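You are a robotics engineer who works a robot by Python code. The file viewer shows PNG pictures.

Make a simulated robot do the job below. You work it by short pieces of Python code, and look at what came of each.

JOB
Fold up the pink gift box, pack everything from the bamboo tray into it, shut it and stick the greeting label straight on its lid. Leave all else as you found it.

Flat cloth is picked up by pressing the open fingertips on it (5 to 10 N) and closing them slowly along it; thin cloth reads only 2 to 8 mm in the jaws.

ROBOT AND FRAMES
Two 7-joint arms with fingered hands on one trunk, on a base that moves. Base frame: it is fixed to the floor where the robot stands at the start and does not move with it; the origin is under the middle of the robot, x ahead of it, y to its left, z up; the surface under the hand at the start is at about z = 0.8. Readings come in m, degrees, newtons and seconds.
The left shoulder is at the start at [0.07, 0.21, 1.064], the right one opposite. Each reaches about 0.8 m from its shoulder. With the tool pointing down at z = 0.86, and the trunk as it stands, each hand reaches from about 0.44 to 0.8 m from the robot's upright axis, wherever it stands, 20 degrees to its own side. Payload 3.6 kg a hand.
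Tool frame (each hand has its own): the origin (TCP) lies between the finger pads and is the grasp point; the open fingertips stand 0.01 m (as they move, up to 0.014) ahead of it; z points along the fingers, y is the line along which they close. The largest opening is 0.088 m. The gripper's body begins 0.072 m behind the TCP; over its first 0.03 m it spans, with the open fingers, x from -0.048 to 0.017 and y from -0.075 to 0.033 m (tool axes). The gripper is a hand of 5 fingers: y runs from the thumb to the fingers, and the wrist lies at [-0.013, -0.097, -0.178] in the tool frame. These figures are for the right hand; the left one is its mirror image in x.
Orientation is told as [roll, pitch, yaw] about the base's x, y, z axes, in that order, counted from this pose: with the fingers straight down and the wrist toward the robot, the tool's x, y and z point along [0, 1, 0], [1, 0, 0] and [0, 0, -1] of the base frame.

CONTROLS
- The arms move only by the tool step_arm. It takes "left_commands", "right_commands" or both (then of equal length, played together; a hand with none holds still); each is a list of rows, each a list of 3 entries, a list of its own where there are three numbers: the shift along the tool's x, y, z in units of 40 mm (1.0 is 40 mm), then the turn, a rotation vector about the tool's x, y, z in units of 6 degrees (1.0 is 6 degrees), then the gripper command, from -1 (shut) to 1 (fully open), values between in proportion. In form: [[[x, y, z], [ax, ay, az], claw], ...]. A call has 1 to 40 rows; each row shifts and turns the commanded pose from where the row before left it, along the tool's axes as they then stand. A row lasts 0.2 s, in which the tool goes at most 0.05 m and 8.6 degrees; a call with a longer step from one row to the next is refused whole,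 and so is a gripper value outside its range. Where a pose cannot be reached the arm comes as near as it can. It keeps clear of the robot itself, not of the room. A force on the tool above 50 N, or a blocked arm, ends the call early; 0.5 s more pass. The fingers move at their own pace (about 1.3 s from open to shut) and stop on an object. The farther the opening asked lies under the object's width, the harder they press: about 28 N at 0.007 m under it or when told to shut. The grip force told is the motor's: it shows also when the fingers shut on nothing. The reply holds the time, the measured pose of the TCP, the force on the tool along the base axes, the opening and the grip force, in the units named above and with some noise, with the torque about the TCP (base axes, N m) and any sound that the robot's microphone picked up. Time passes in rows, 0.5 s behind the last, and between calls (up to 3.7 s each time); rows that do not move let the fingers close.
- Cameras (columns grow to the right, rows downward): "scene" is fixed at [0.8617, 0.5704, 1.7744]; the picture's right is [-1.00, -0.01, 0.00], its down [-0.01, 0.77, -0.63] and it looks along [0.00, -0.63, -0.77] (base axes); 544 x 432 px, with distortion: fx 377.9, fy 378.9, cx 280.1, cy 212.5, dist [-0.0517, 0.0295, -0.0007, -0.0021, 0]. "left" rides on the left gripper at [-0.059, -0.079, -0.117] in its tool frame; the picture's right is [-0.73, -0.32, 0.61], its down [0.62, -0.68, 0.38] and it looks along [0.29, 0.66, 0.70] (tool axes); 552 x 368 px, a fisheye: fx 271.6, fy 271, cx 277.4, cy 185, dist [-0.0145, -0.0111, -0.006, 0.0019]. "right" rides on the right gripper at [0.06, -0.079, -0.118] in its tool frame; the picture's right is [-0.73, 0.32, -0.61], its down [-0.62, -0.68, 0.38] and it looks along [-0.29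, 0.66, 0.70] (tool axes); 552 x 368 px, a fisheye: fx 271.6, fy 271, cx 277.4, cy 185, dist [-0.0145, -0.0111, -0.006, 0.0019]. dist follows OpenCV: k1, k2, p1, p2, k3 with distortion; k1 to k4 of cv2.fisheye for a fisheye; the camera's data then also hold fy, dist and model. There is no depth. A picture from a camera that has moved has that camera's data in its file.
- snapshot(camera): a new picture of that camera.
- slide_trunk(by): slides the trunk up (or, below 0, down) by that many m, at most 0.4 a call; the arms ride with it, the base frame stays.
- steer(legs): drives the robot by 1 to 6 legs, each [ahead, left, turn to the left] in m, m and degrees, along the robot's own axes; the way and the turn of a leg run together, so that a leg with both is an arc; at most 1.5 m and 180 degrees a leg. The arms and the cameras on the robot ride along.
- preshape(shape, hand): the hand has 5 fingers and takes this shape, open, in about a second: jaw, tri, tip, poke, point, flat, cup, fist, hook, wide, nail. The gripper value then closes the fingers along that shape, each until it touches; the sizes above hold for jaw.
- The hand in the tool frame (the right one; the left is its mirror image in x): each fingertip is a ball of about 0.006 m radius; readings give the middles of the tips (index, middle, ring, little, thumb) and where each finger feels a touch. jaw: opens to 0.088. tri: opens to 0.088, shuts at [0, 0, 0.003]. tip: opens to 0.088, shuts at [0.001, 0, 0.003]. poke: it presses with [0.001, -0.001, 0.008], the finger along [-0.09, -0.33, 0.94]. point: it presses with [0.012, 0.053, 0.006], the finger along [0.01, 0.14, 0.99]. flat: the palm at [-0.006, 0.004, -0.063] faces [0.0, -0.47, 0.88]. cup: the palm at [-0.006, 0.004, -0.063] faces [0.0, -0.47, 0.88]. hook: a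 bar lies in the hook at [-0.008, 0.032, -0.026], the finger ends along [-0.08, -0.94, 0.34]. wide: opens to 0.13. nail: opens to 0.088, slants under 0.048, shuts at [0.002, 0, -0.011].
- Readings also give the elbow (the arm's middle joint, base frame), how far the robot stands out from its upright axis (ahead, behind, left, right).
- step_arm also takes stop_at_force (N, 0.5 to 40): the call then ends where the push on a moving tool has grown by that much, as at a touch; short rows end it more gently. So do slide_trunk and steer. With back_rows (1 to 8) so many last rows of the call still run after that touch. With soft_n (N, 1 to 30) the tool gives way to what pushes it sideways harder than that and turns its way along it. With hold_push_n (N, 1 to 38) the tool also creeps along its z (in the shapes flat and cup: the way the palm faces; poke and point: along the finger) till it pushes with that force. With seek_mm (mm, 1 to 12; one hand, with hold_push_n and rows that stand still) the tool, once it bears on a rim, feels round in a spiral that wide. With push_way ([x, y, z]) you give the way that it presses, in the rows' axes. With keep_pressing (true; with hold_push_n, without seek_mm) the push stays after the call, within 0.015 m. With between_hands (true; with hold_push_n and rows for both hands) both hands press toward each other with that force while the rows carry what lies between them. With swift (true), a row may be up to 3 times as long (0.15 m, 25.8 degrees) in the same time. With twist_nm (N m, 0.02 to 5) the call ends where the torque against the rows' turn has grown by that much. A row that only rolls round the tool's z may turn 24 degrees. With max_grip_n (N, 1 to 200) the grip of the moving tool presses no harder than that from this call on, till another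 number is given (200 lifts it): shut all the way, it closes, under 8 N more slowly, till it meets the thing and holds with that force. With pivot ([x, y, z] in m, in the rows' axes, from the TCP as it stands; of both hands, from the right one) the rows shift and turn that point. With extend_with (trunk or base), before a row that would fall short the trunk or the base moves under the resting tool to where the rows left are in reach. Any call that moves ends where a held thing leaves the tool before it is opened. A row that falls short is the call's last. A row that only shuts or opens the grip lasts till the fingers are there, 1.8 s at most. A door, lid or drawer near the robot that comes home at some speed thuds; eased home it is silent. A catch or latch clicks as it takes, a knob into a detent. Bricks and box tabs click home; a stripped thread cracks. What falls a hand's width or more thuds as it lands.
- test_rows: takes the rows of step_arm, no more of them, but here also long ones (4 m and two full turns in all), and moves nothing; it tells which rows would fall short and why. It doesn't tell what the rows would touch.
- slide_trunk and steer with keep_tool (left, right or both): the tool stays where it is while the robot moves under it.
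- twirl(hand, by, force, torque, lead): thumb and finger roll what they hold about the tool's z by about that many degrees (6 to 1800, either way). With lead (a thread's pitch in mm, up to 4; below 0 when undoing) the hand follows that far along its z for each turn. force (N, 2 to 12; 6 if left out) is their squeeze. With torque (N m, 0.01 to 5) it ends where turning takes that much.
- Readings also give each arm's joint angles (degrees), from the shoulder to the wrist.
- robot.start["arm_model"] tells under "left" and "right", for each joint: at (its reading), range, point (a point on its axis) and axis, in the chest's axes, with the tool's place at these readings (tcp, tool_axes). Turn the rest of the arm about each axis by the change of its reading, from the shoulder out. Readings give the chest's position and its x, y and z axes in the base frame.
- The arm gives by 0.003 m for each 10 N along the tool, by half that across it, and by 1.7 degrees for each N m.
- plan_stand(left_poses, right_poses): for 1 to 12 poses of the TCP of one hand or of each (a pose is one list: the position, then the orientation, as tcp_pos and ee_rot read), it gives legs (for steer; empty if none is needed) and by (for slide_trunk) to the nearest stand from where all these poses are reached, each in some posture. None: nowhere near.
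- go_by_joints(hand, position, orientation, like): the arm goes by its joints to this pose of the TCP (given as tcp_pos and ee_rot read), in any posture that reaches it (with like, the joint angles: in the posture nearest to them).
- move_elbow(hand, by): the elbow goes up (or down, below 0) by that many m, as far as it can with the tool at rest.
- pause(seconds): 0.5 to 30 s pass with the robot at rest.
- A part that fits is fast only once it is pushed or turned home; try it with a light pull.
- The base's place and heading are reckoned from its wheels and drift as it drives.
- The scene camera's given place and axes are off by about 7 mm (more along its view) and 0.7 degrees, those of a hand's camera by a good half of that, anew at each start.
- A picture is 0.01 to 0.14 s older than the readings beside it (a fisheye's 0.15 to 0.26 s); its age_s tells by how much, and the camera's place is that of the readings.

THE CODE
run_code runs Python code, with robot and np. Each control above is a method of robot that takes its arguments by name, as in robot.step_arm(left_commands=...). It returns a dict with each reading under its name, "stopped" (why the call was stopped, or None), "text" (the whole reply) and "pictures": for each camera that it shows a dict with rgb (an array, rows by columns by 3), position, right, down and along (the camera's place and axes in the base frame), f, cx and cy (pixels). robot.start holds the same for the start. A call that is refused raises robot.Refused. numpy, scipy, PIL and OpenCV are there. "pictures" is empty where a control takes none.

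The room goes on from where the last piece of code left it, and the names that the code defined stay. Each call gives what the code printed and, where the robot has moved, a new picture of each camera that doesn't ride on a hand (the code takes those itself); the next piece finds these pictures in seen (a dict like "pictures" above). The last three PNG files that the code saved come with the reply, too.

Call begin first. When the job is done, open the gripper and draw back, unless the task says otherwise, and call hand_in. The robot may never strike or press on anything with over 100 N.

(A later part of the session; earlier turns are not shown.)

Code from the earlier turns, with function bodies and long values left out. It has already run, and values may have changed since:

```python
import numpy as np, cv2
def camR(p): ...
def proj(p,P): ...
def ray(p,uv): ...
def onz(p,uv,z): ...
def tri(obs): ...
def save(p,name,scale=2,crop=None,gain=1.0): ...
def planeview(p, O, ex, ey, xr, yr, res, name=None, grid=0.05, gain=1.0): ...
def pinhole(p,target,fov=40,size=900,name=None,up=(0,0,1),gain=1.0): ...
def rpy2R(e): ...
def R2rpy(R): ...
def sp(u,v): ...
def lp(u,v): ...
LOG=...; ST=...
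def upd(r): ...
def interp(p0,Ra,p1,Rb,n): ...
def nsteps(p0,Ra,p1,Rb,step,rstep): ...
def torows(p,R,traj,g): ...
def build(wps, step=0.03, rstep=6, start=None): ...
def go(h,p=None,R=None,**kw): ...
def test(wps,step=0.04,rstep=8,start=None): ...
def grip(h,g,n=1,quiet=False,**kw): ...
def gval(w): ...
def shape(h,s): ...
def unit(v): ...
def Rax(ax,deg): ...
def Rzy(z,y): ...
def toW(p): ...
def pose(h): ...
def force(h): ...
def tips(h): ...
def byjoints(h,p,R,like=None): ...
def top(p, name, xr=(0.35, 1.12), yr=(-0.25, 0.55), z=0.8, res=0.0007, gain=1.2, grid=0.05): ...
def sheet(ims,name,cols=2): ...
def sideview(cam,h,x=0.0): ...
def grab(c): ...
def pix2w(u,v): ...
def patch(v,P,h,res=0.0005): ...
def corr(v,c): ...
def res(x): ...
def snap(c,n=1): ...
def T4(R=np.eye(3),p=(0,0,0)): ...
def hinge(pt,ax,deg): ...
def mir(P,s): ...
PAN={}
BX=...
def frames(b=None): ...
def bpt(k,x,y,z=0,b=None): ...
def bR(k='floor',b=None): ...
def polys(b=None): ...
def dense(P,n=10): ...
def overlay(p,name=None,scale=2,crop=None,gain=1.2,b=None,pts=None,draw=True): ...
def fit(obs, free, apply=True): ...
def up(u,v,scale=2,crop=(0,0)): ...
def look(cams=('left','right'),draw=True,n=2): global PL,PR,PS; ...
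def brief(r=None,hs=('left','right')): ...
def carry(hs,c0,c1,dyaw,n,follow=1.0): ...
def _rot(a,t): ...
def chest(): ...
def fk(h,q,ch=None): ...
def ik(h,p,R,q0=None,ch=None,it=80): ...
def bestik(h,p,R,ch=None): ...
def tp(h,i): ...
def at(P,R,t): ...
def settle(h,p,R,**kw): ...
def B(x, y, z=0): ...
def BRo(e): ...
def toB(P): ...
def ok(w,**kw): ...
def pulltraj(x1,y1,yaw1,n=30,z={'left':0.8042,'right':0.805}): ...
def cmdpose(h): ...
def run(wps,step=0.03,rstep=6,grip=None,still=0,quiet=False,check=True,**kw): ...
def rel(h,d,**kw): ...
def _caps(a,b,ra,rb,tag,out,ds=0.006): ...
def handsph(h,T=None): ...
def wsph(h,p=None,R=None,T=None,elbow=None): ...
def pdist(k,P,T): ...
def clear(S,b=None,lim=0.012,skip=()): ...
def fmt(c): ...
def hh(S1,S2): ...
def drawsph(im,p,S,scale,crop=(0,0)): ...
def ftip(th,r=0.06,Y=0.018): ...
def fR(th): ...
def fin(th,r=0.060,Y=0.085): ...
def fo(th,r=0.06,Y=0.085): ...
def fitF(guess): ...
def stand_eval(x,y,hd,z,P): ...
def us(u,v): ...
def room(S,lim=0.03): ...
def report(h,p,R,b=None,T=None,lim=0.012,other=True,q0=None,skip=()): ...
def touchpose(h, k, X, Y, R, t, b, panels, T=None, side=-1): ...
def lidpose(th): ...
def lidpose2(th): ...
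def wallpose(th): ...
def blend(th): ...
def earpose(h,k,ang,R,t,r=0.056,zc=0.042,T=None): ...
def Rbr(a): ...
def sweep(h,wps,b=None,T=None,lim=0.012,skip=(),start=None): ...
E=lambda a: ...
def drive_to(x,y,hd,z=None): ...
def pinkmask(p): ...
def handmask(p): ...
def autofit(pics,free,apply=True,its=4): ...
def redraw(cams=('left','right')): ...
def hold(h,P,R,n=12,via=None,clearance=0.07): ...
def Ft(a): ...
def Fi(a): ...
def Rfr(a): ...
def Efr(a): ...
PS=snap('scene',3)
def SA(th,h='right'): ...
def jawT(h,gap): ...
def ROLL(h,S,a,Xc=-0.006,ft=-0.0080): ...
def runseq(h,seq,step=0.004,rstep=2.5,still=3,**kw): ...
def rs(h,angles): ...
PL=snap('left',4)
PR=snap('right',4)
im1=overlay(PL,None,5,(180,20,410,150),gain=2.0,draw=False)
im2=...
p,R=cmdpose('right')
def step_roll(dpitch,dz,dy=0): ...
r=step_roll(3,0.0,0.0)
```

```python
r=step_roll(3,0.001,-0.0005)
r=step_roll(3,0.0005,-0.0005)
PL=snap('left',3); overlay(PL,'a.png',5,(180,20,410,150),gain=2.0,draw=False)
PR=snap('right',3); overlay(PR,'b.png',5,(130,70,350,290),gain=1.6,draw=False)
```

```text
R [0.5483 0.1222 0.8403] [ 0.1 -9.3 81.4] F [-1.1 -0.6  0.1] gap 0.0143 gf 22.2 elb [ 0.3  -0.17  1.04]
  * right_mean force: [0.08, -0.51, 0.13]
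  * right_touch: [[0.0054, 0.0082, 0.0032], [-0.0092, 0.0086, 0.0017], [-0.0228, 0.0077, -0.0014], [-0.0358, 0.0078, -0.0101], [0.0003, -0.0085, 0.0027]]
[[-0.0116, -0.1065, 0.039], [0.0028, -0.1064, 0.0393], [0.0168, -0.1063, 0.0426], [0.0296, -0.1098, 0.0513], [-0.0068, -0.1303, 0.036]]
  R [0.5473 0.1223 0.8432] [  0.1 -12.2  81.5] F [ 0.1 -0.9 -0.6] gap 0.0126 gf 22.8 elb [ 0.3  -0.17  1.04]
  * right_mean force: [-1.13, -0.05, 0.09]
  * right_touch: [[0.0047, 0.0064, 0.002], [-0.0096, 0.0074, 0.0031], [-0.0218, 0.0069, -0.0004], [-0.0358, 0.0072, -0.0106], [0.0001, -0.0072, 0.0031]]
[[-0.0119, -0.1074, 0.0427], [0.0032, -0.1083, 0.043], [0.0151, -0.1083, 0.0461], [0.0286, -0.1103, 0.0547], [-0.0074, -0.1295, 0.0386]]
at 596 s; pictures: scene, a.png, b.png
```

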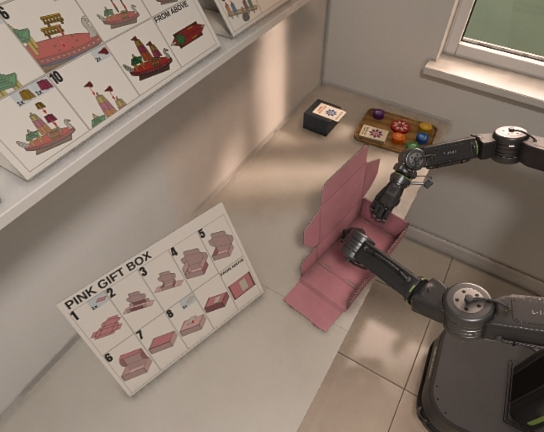

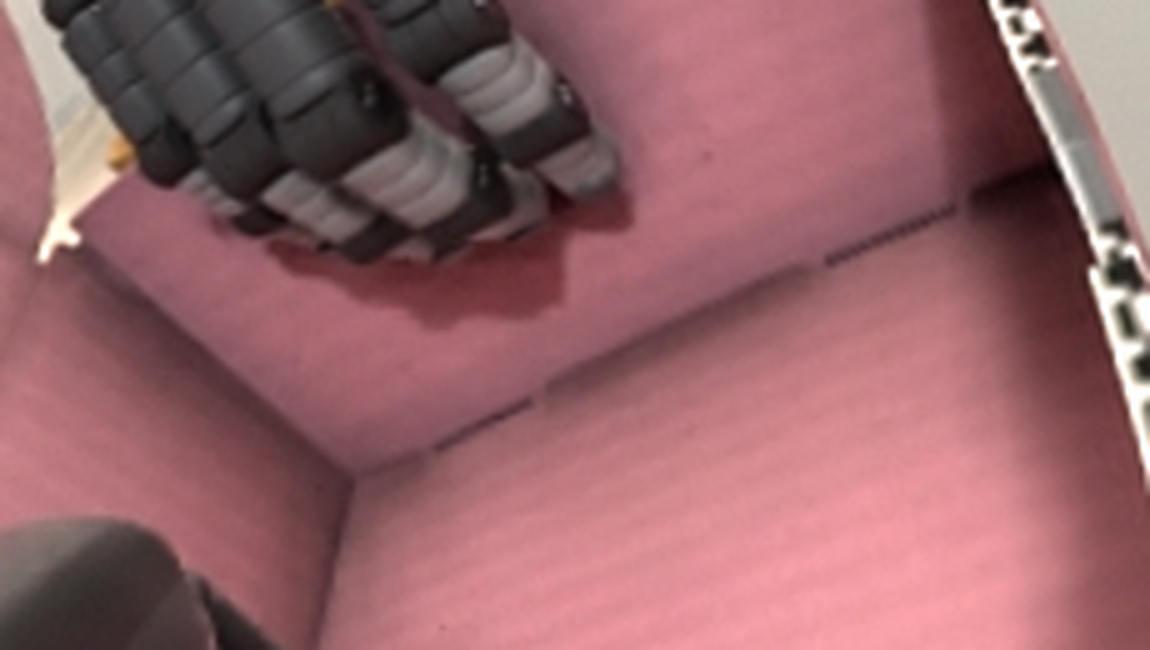

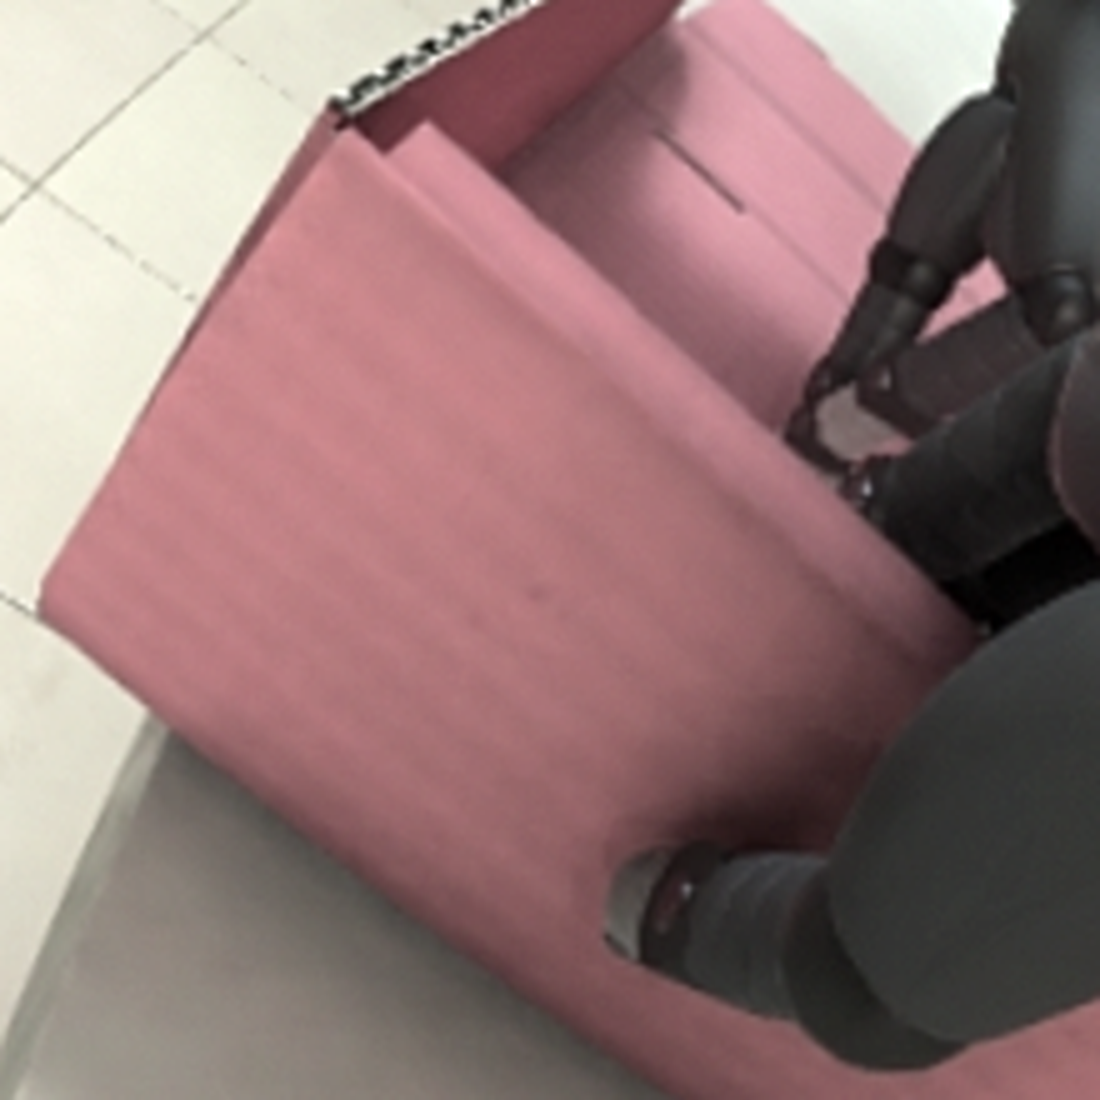

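```python
r=step_roll(2,0.0,0.0)
print([l for l in r['text'].split('\n') if 'sound' in l or 'click' in l or 'hear' in l])
PL=snap('left',3); im1=overlay(PL,None,5,(180,20,410,150),gain=2.0,draw=False)
im2=overlay(PL,None,5,(180,20,410,150),gain=2.0,draw=True,pts=[bpt('floor',x,-0.1165) for x in(-0.055,-0.03,0.03,0.055)])
sheet([im1,im2],'a.png',1)
print([l for t in LOG[-8:] for l in t.split('\n') if 'click' in l])
```

```text
R [0.5474 0.1219 0.844 ] [ -0.  -14.3  81.6] F [-0.1 -1.4  0.2] gap 0.0077 gf 21.4 elb [ 0.29 -0.17  1.04]
  * right_mean force: [-1.76, -1.53, 0.04]
  * right_touch: [[0.0064, 0.0044, 0.0014], [-0.0097, 0.0028, 0.001], [-0.0217, 0.004, -0.0023], [-0.0358, 0.006, -0.01], [-0.0009, -0.0065, 0.0034]]
[[-0.0116, -0.1121, 0.0437], [0.0021, -0.1105, 0.0437], [0.0148, -0.1106, 0.048], [0.029, -0.1132, 0.0558], [-0.0067, -0.1281, 0.0392]]
[]
[]
at 597 s; pictures: scene, a.png
```

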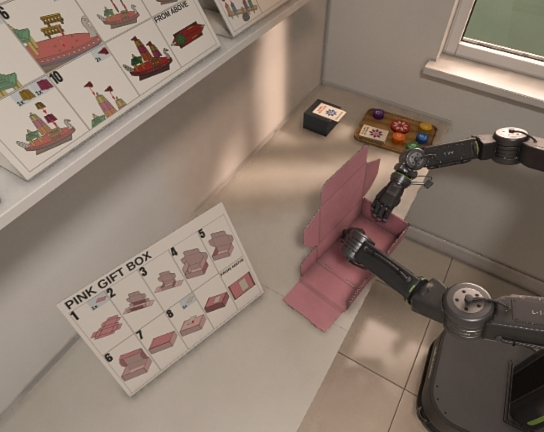

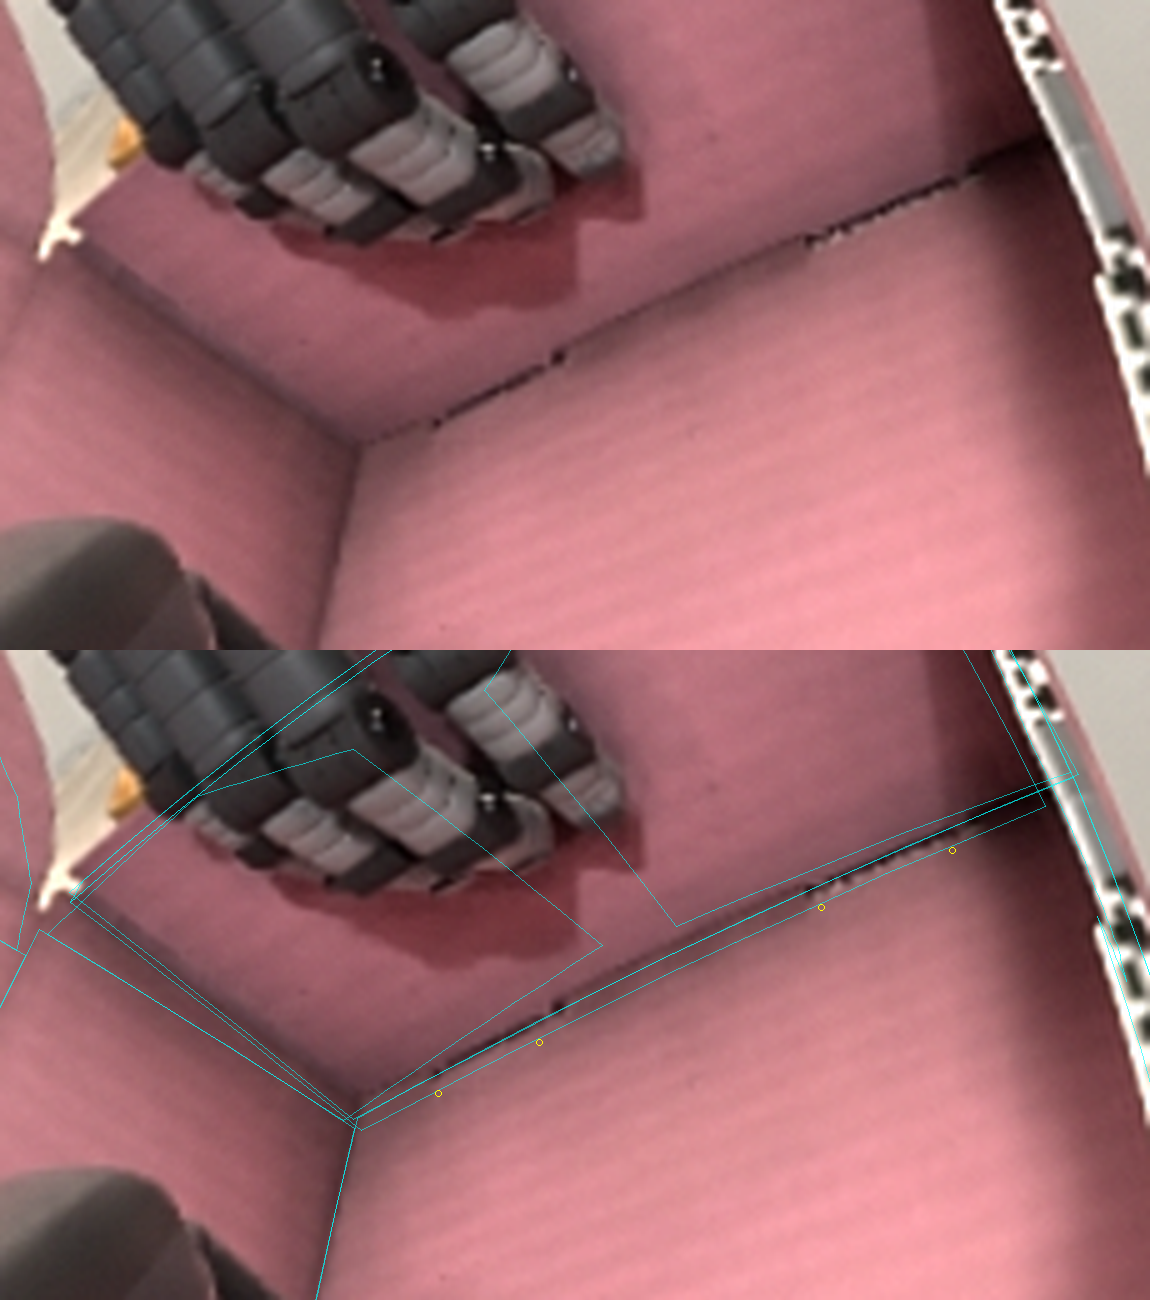

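```python
for dp,dz in((-4,-0.0015),(-4,-0.0015),(-3,-0.001)):
    r=step_roll(dp,dz,0.0)
print([l for t in LOG[-8:] for l in t.split('\n') if 'click' in l])
PL=snap('left',3); overlay(PL,'a.png',5,(180,20,410,150),gain=2.0,draw=False)
PR=snap('right',3); overlay(PR,'b.png',5,(130,70,350,290),gain=1.6,draw=False)
```

```text
R [0.5477 0.1221 0.8425] [  0.1 -10.3  81.3] F [-2.2 -0.1 -0.4] gap 0.0046 gf 22.4 elb [ 0.3  -0.17  1.04]
  * right_mean force: [-2.43, 0.01, -0.32]
  * right_touch: [[0.0043, 0.0044, 0.002], [-0.0085, 0.0031, 0.0023], [-0.022, 0.0039, -0.0024], [-0.0367, 0.0047, -0.0111], [0.0002, -0.0065, 0.0036]]
[[-0.0116, -0.1117, 0.0418], [0.0038, -0.1118, 0.0407], [0.016, -0.1117, 0.045], [0.03, -0.1127, 0.0531], [-0.006, -0.1284, 0.0377]]
  R [0.5463 0.1204 0.8422] [-0.1 -6.6 81.3] F [-0.7 -0.2  1.9] gap 0.0049 gf 22.1 elb [ 0.3  -0.17  1.05]
  * right_mean force: [-0.77, 0.11, 2.04]
  * right_touch: [[0.0049, 0.0039, 0.002], [-0.009, 0.0028, 0.0028], [-0.022, 0.0041, -0.0013], [-0.0361, 0.0043, -0.0111], [0.0006, -0.0059, 0.0025]]
[[-0.0127, -0.1137, 0.041], [0.0027, -0.1139, 0.04], [0.0149, -0.1135, 0.0443], [0.0286, -0.1148, 0.0524], [-0.0074, -0.1289, 0.039]]
  R [0.5478 0.1215 0.8404] [-0.1 -3.6 81.4] F [-2.  -1.5  6.2] gap 0.0054 gf 22.2 elb [ 0.31 -0.16  1.06]
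  * right_mean force: [-3.03, -0.08, 4.82]
  * right_touch: [[0.0048, 0.0042, 0.0019], [-0.0094, 0.0032, 0.0016], [-0.0223, 0.0031, -0.0015], [-0.0361, 0.0032, -0.011], [-0.0004, -0.0053, 0.0021]]
[[-0.0117, -0.1124, 0.0387], [0.004, -0.1124, 0.039], [0.0162, -0.112, 0.0421], [0.029, -0.1138, 0.0515], [-0.0059, -0.1292, 0.0384]]
[]
at 603 s; pictures: scene, a.png, b.png
```

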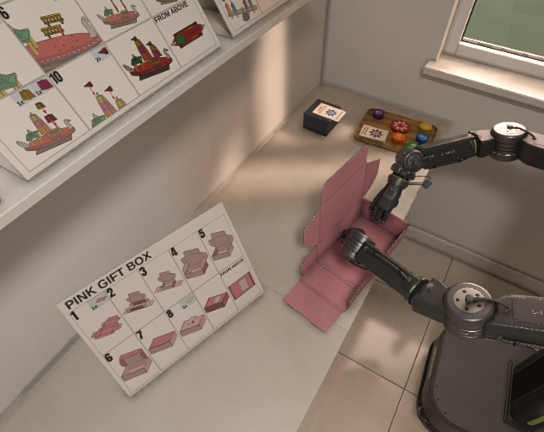

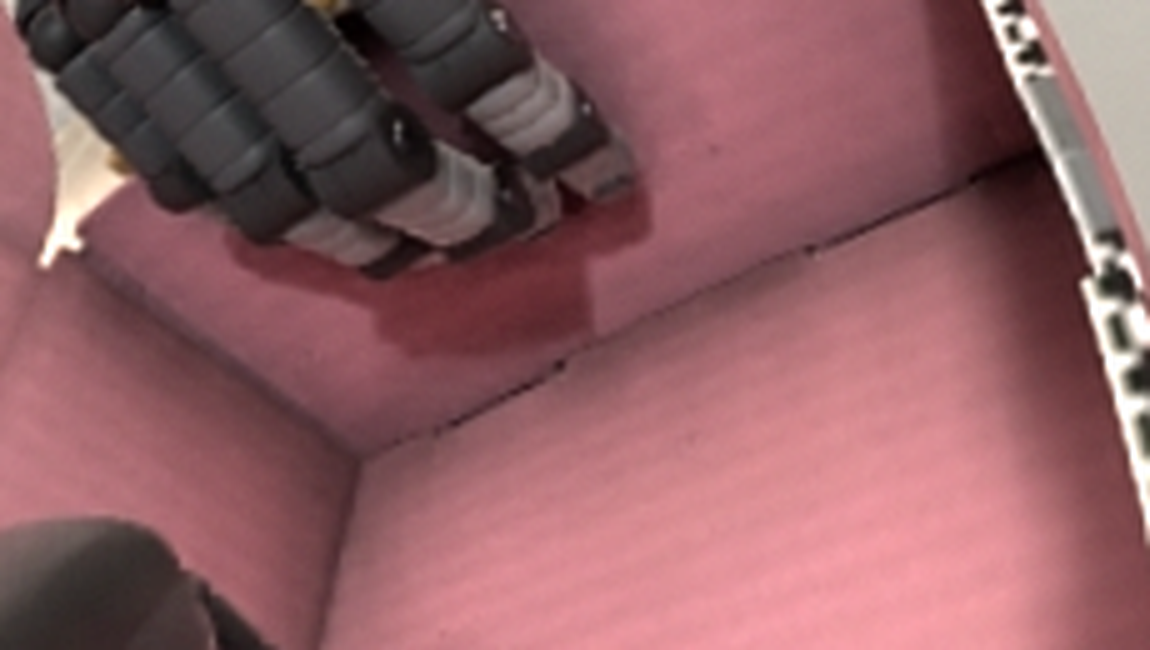

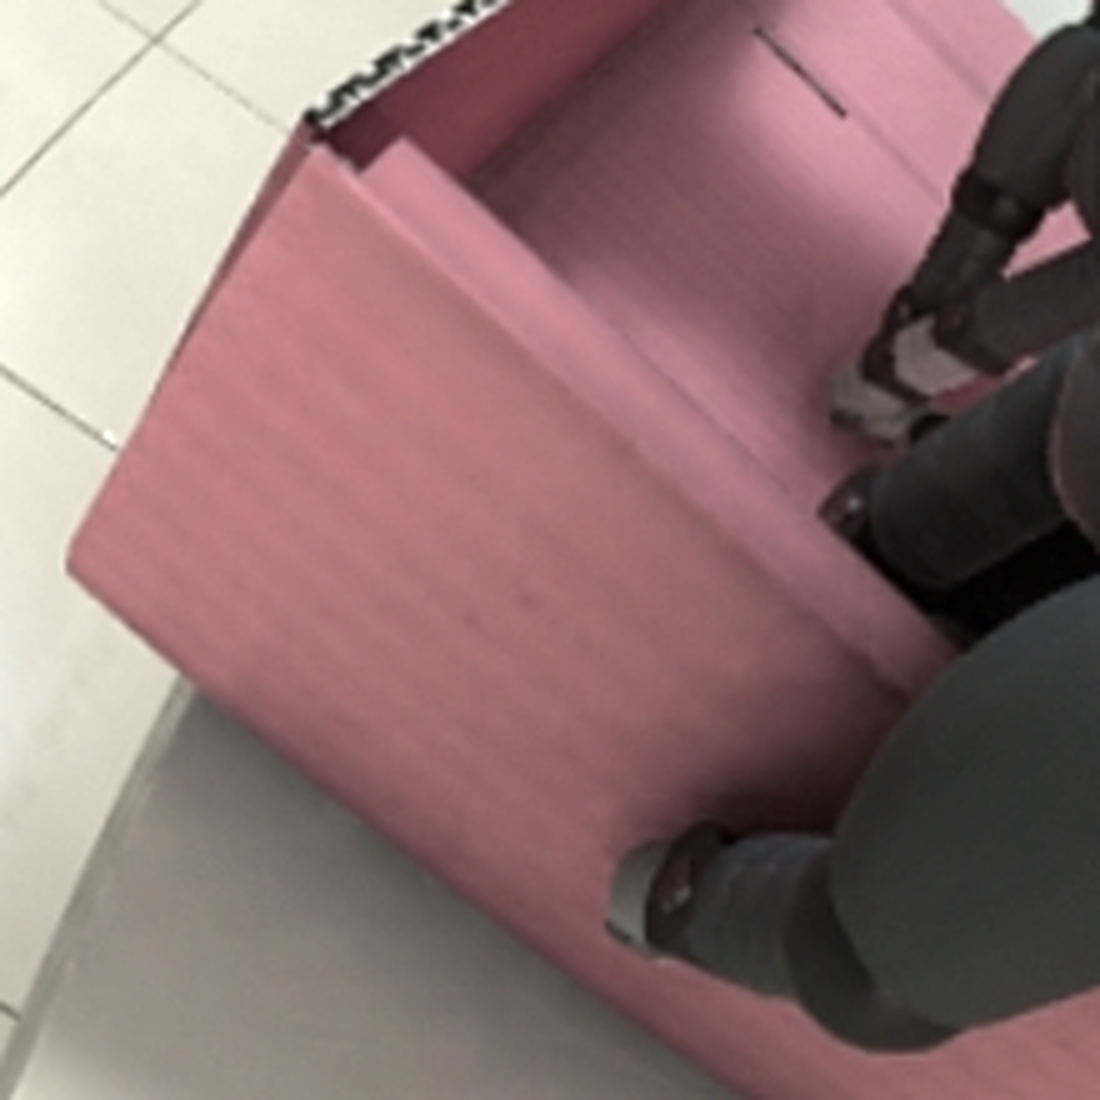

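```python
r=step_roll(-2,0.0,0.0)
r=grip('right',gval(0.007),4); print(r['text'][-600:] if 'click' in r['text'] else 'no click')
r=grip('right',gval(0.012),4); print(r['text'][-600:] if 'click' in r['text'] else 'no click')
r=grip('right',gval(0.018),4); print(r['text'][-600:] if 'click' in r['text'] else 'no click')
print(list(r.keys()))
PL=snap('left',3); overlay(PL,'a.png',5,(180,20,410,150),gain=2.0,draw=False)
PR=snap('right',3); overlay(PR,'b.png',5,(130,70,350,290),gain=1.6,draw=False)
```

```text
R [0.5479 0.1218 0.8403] [ 0.2 -1.5 81.6] F [-2.2 -2.1  4.8] gap 0.0053 gf 22.1 elb [ 0.31 -0.15  1.06]
  * right_mean force: [-2.93, -0.51, 5.92]
  * right_touch: [[0.0049, 0.0034, 0.0022], [-0.009, 0.0031, 0.0017], [-0.0225, 0.004, -0.0021], [-0.0362, 0.0033, -0.011], [-0.0002, -0.0057, 0.0017]]
  * heard: click, click
[[-0.0117, -0.1122, 0.0384], [0.004, -0.1122, 0.0386], [0.0149, -0.1116, 0.0424], [0.0291, -0.113, 0.051], [-0.0058, -0.1289, 0.0386]]
  R [0.5476 0.121  0.8399] [ 0.1 -1.5 81.1] F [ 0.3 -0.2  0.8] gap 0.0094 gf 7.3 elb [ 0.31 -0.16  1.06]
  * right_mean force: [-0.11, -0.48, 0.79]
  * right_touch: [[0.0054, 0.0049, 0.0032], [-0.009, 0.0033, 0.002], -, [-0.036, 0.0043, -0.0107], [0.0, -0.0053, 0.002]]
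no click
  R [0.5475 0.1212 0.8398] [ 0.2 -1.5 81.1] F [-0.2 -0.4 -0.1] gap 0.0108 gf 0.1 elb [ 0.31 -0.16  1.06]
  * right_mean force: [-0.24, -0.06, 0.67]
  * right_touch: [-, -, -, -, [-0.0003, -0.0062, 0.0024]]
no click
  R [0.5476 0.1212 0.8397] [ 0.2 -1.4 81. ] F [-0.6 -0.8  0.2] gap 0.0154 gf 0.2 elb [ 0.31 -0.16  1.06]
  * right_mean force: [0.08, -0.04, 0.13]
no click
['stopped', 'text', 'time', 'left_tcp_pos', 'left_ee_rot', 'left_wrist_force', 'left_mean force', 'left_moment', 'left_finger_gap', 'left_grip_force', 'left_shape', 'left_fingertips', 'left_joint angles', 'left_elbow', 'right_tcp_pos', 'right_ee_rot', 'right_wrist_force', 'right_mean force', 'right_moment', 'right_finger_gap', 'right_grip_force', 'right_shape', 'right_fingertips', 'right_joint angles', 'right_elbow', "right joints allow a turn about the tool's z of", 'trunk travel left (down, up)', 'robot x, y, heading', 'stands out', 'chest position', 'chest axes', 'pictures']
at 610 s; pictures: scene, a.png, b.png
```

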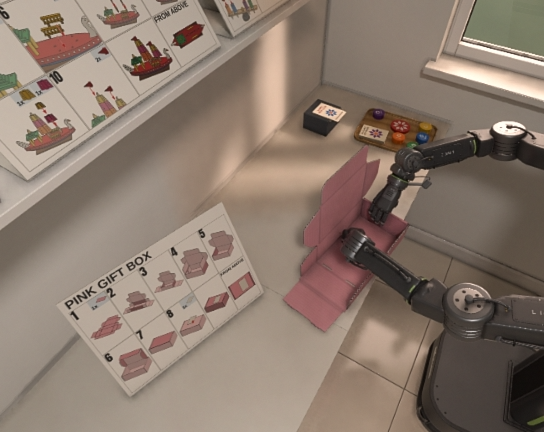

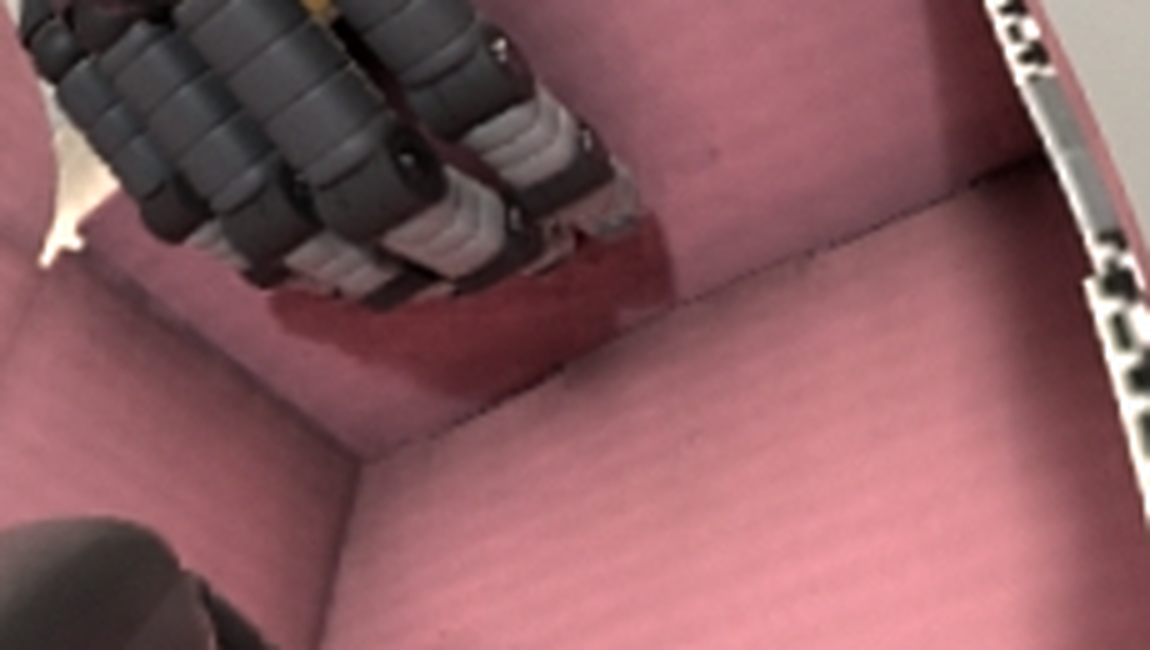

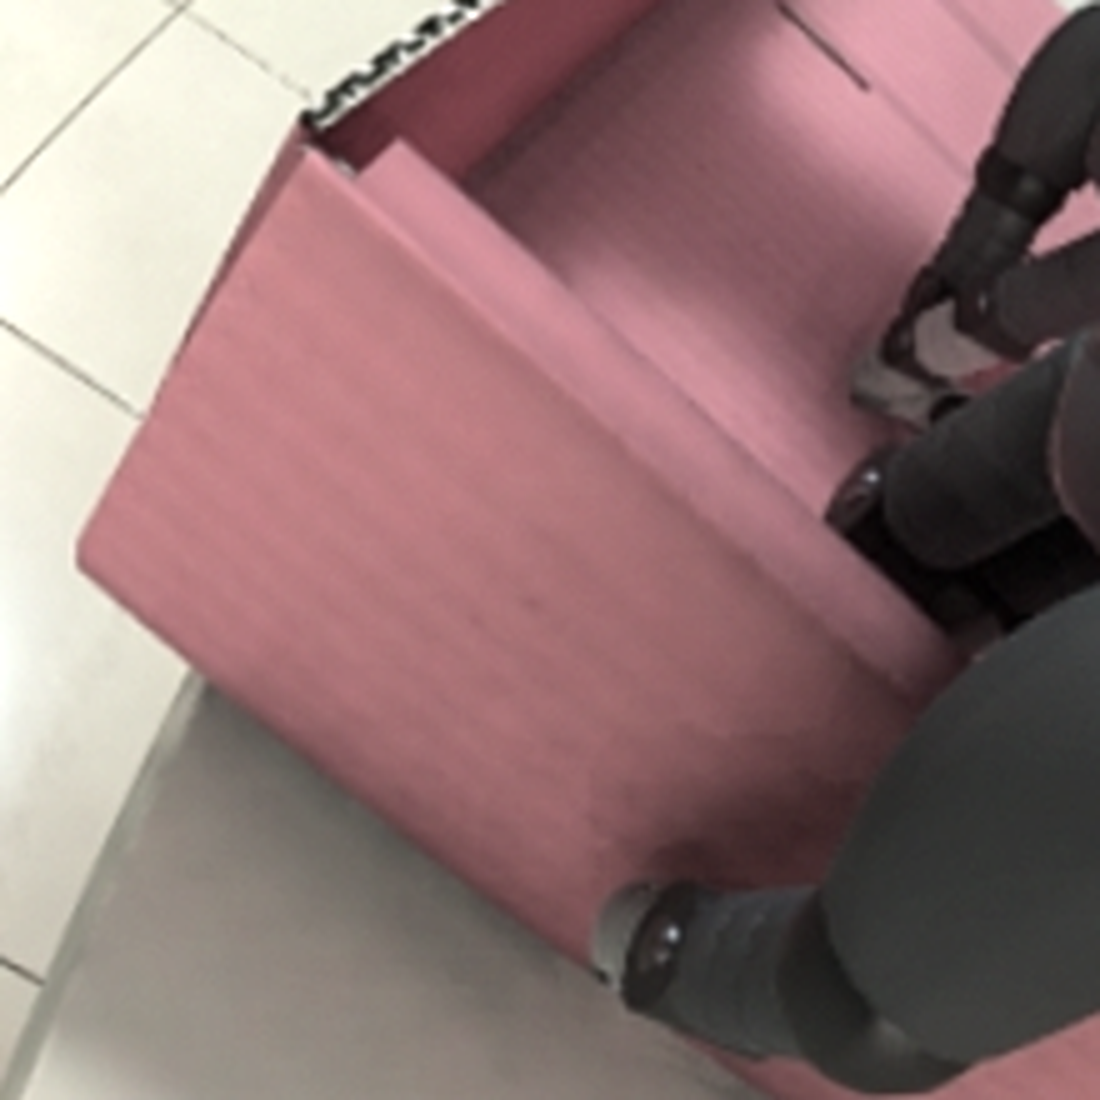

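```python
BX.update(Tr=90,Ir=90,Sr=90,Br=90,Fr=90,B=88,F=88)
p,R=pose('left')
sweep('left',[(p+[0,0,0.03],R),(p+[-0.02,0.02,0.13],R)],skip=('floor',))
r=run({'left':[(p+[0,0,0.03],R),(p+[-0.02,0.02,0.13],R)]},step=0.015,still=2)
look()
print(PAN['Fl'],PAN['Bl'],PAN['Sl'],PAN['Il'],PAN['tuck'],PAN['lid'],PAN['F'],sep='\n')
```

```text
sweep ik 19 |  | index-middle:64
  L [0.5626 0.2743 0.9407] [  0.1  -4.6 -70.6] F [-0.7  0.3 -0.9] gap 0.0 gf 10.8 elb [0.27 0.52 1.12]
  * left_mean force: [-0.09, 0.15, 0.18]
('F', (0, 0.12, 0), (1, 0, 0), [(-0.082, 0.12), (-0.082, 0.194), (-0.138, 0.194), (-0.151, 0.168), (-0.155, 0.12)])
('B', (0, 0.12, 0), (1, 0, 0), [(0.082, 0.12), (0.082, 0.194), (0.138, 0.194), (0.151, 0.168), (0.155, 0.12)])
('floor', (0, 0.123, 0), (1, 0, 0), [(-0.08, 0.123), (-0.08, 0.201), (0.08, 0.201), (0.08, 0.123)])
('Tl', (0, 0.2075, 0), (1, 0, 0), [(-0.076, 0.2075), (-0.073, 0.283), (0.073, 0.283), (0.076, 0.2075)])
('lid', (0.31, 0, 0), (0, -1, 0), [(0.31, -0.107), (0.364, -0.107), (0.377, -0.102), (0.382, -0.089), (0.382, 0.089), (0.377, 0.102), (0.364, 0.107), (0.31, 0.107)])
('B', (0.157, 0, 0), (0, -1, 0), [(0.157, -0.112), (0.31, -0.112), (0.31, 0.112), (0.157, 0.112)])
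('floor', (-0.079, 0, 0), (0, 1, 0), [(-0.079, -0.12), (-0.157, -0.12), (-0.157, -0.01), (-0.149, -0.007), (-0.146, 0), (-0.149, 0.007), (-0.157, 0.01), (-0.157, 0.12), (-0.079, 0.12)])
at 615 s; pictures: scene, s.png, l.png, r.png
```

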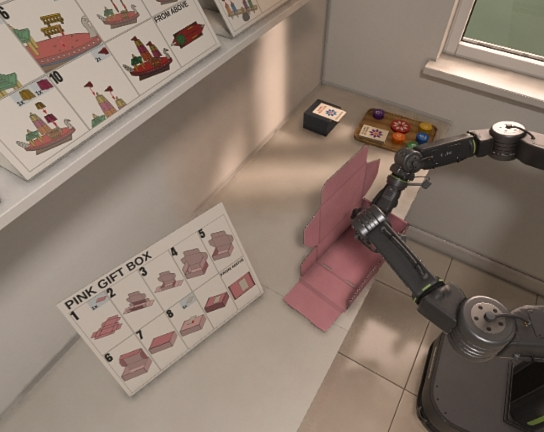

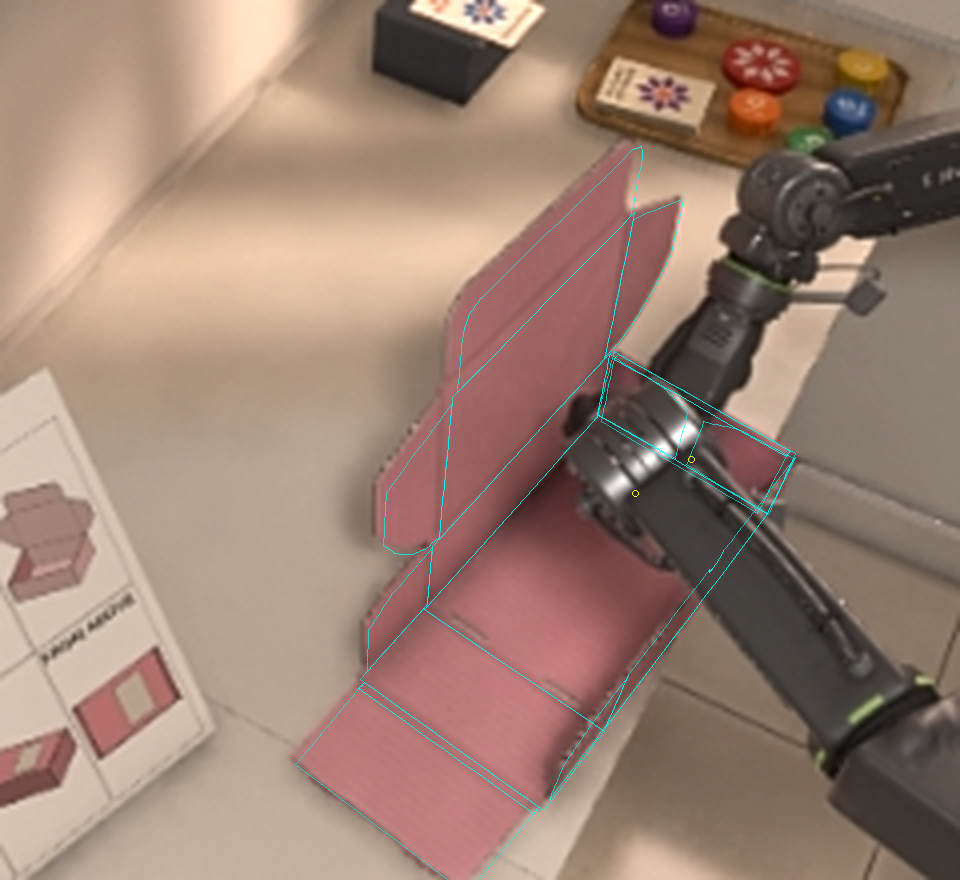

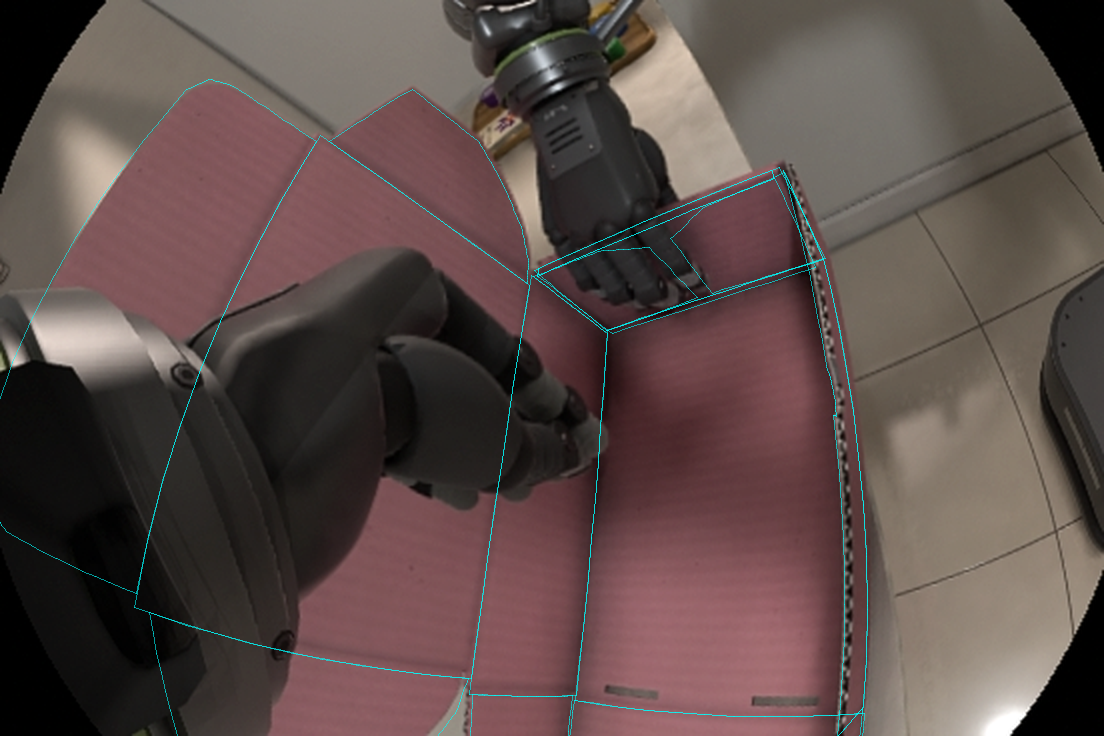

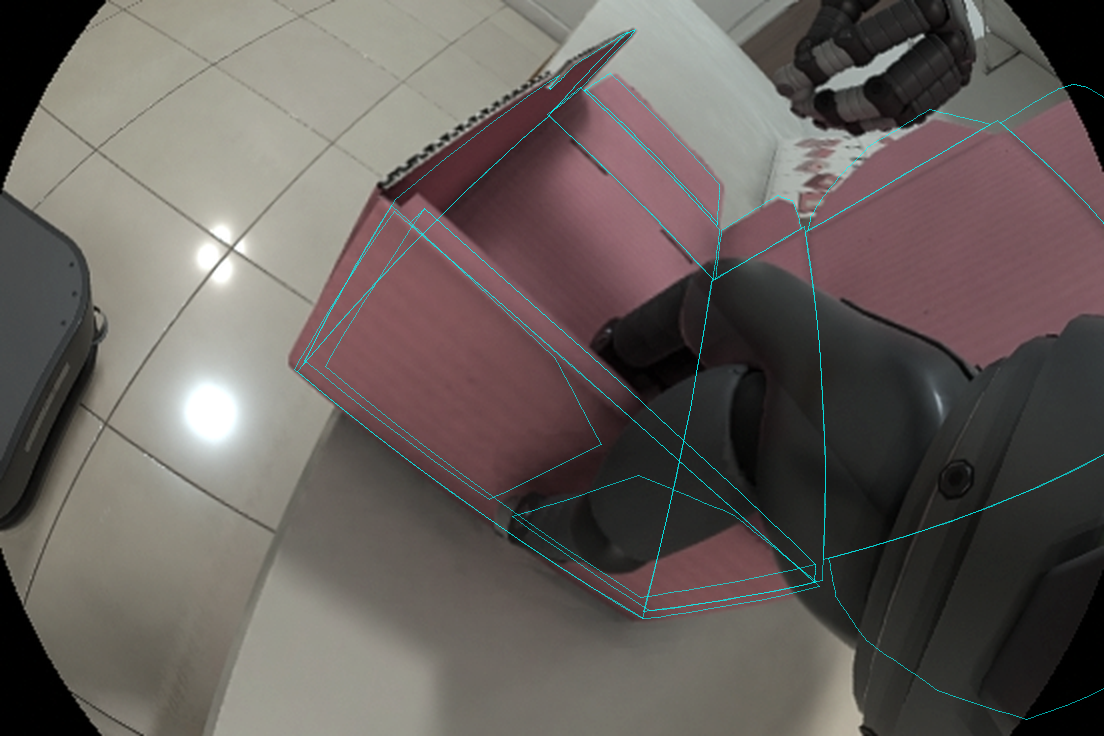

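```python
autofit([PL,PR],['x','y','yaw','F','B'])
p,R=pose('left')
r=go('left',[0.50,0.42,0.98],R,step=0.02,still=1)
r=grip('right',-1,5,max_grip_n=20)
c0=np.array([BX['x'],BX['y'],0]); c1=np.array([0.5725,0.08,0]); dyaw=8.9-BX['yaw']
w=carry(['right'],c0,c1,dyaw,8)
print(ok(w), R2rpy(w['right'][-1][1]), w['right'][-1][0])
sweep('right',w['right'],skip=list(PAN))
```

```text
{'x': 0.5691, 'y': 0.2371, 'yaw': -9.9, 'F': 90.5, 'B': 85.9} n [132, 131] med 0.47
  L [0.5014 0.4209 0.9791] [  0.2  -4.6 -70.5] F [0.3 0.1 0.3] gap 0.0 gf 9.9 elb [0.19 0.61 1.14]
  R [0.5473 0.1212 0.8403] [ 0.3 -1.5 81.1] F [-1.2  0.  -0.4] gap 0.0017 gf 20.2 elb [ 0.31 -0.16  1.06]
  * right_mean force: [-0.04, 0.13, 0.03]
  * right_touch: [[0.0054, 0.0052, 0.0035], [-0.009, 0.0024, 0.0023], [-0.022, 0.0014, -0.0001], [-0.0343, -0.0001, -0.0107], [0.001, -0.0054, 0.0028]]
NOT IN REACH: ['right hand would fall short: row 14 (row 14: joint 6 at its end (1 is at the shoulder); short by 0.007 m and 1.0 degrees; the last pose is in reach with the trunk moved by -0.05 m; with extend_with the robot looks for a place from which the rows are in reach)']
False [ 0.3   -1.5   99.915] [ 0.5893 -0.0368  0.8403]
sweep ik -4 |  | palm-middle:271
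at 623 s; pictures: scene
```

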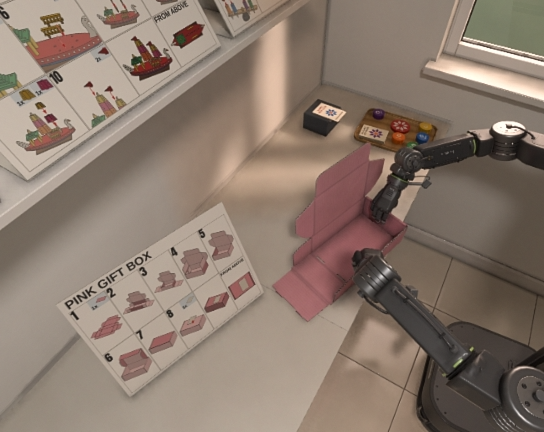

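```python
BX['yaw']-=14; 
c=np.array([0.5473,0.1212]); Q=Rax([0,0,1],BX['yaw'])[:2,:2]; BX['x'],BX['y']=c+Q@[0.007,0.12]
look()
print(np.round(np.array(ST['right_fingertips']),4))
```

```text
[[ 0.0043  0.008   0.0044]
 [-0.0092  0.0068  0.0038]
 [-0.0226  0.0046 -0.0003]
 [-0.0359  0.0043 -0.0108]
 [ 0.0004 -0.009   0.0017]]
at 627 s; pictures: s.png, l.png, r.png
```

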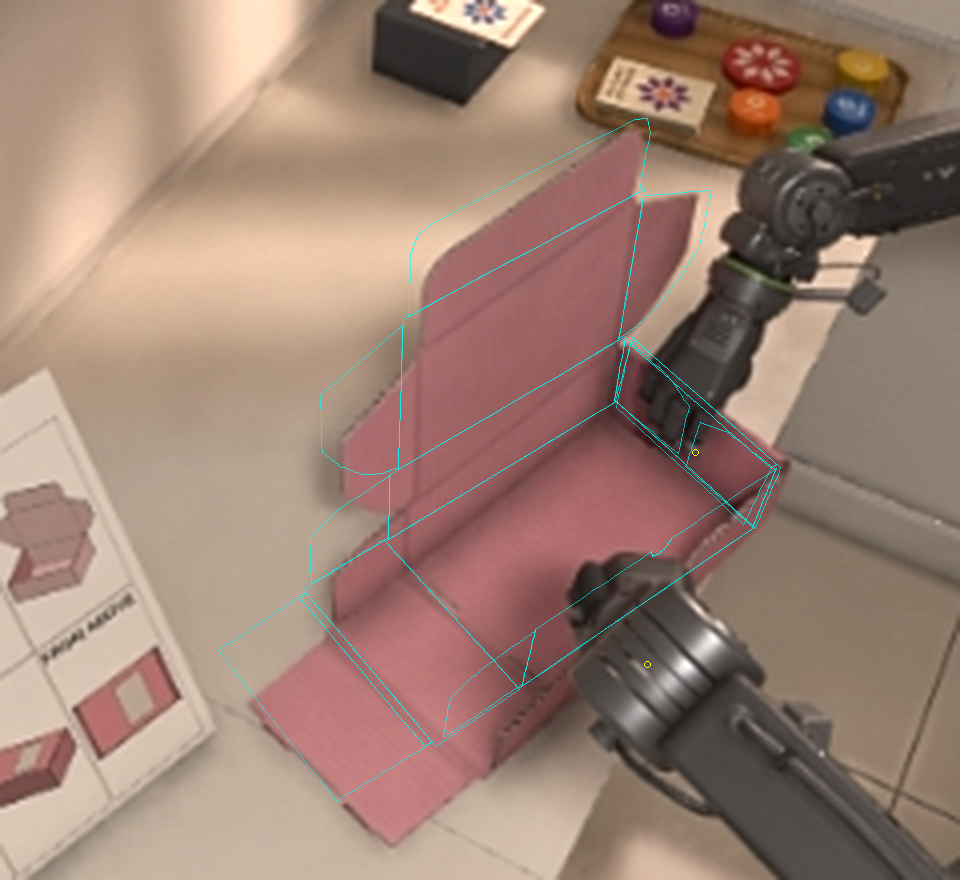

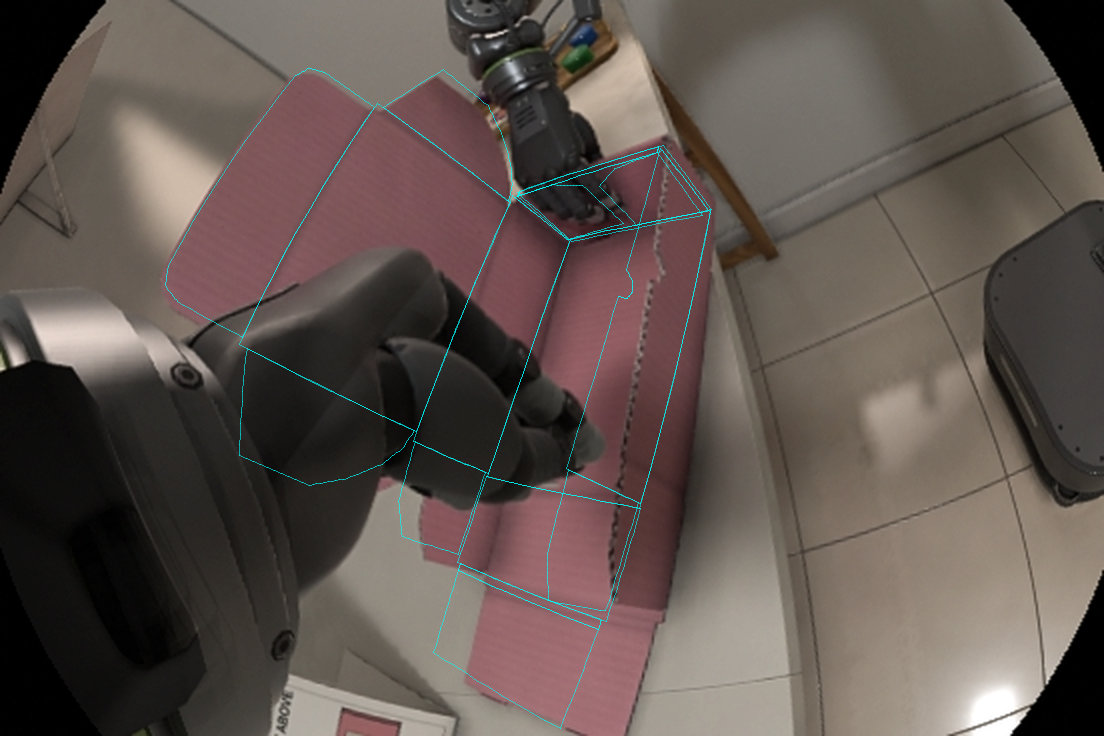

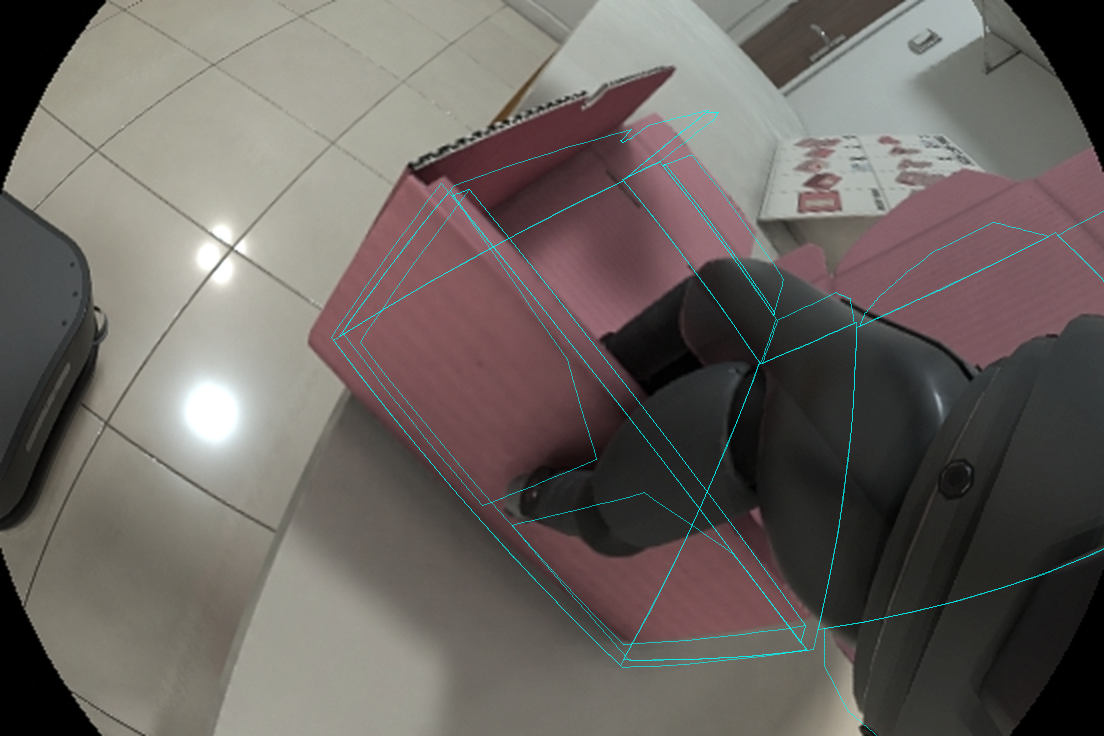

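```python
BX['yaw']=-18.5; Q=Rax([0,0,1],BX['yaw'])[:2,:2]; BX['x'],BX['y']=c+Q@[0.007,0.12]; BX['F']=88
autofit([PL,PR],['x','y','yaw','roll','pitch','z'],its=5)
autofit([PL,PR,PS],['x','y','yaw','roll','pitch','z','F','B'],its=3)
redraw()
```

```text
{'x': 0.5865, 'y': 0.2358, 'yaw': -17.5, 'roll': 0.4, 'pitch': -0.6, 'z': 0.8007} n [169, 122] med 0.58
{'x': 0.5854, 'y': 0.2358, 'yaw': -17.3, 'roll': 0.3, 'pitch': -0.2, 'z': 0.8018, 'F': 89.2, 'B': 85.9} n [159, 115, 204] med 0.52
at 627 s; pictures: s.png, l.png, r.png
```

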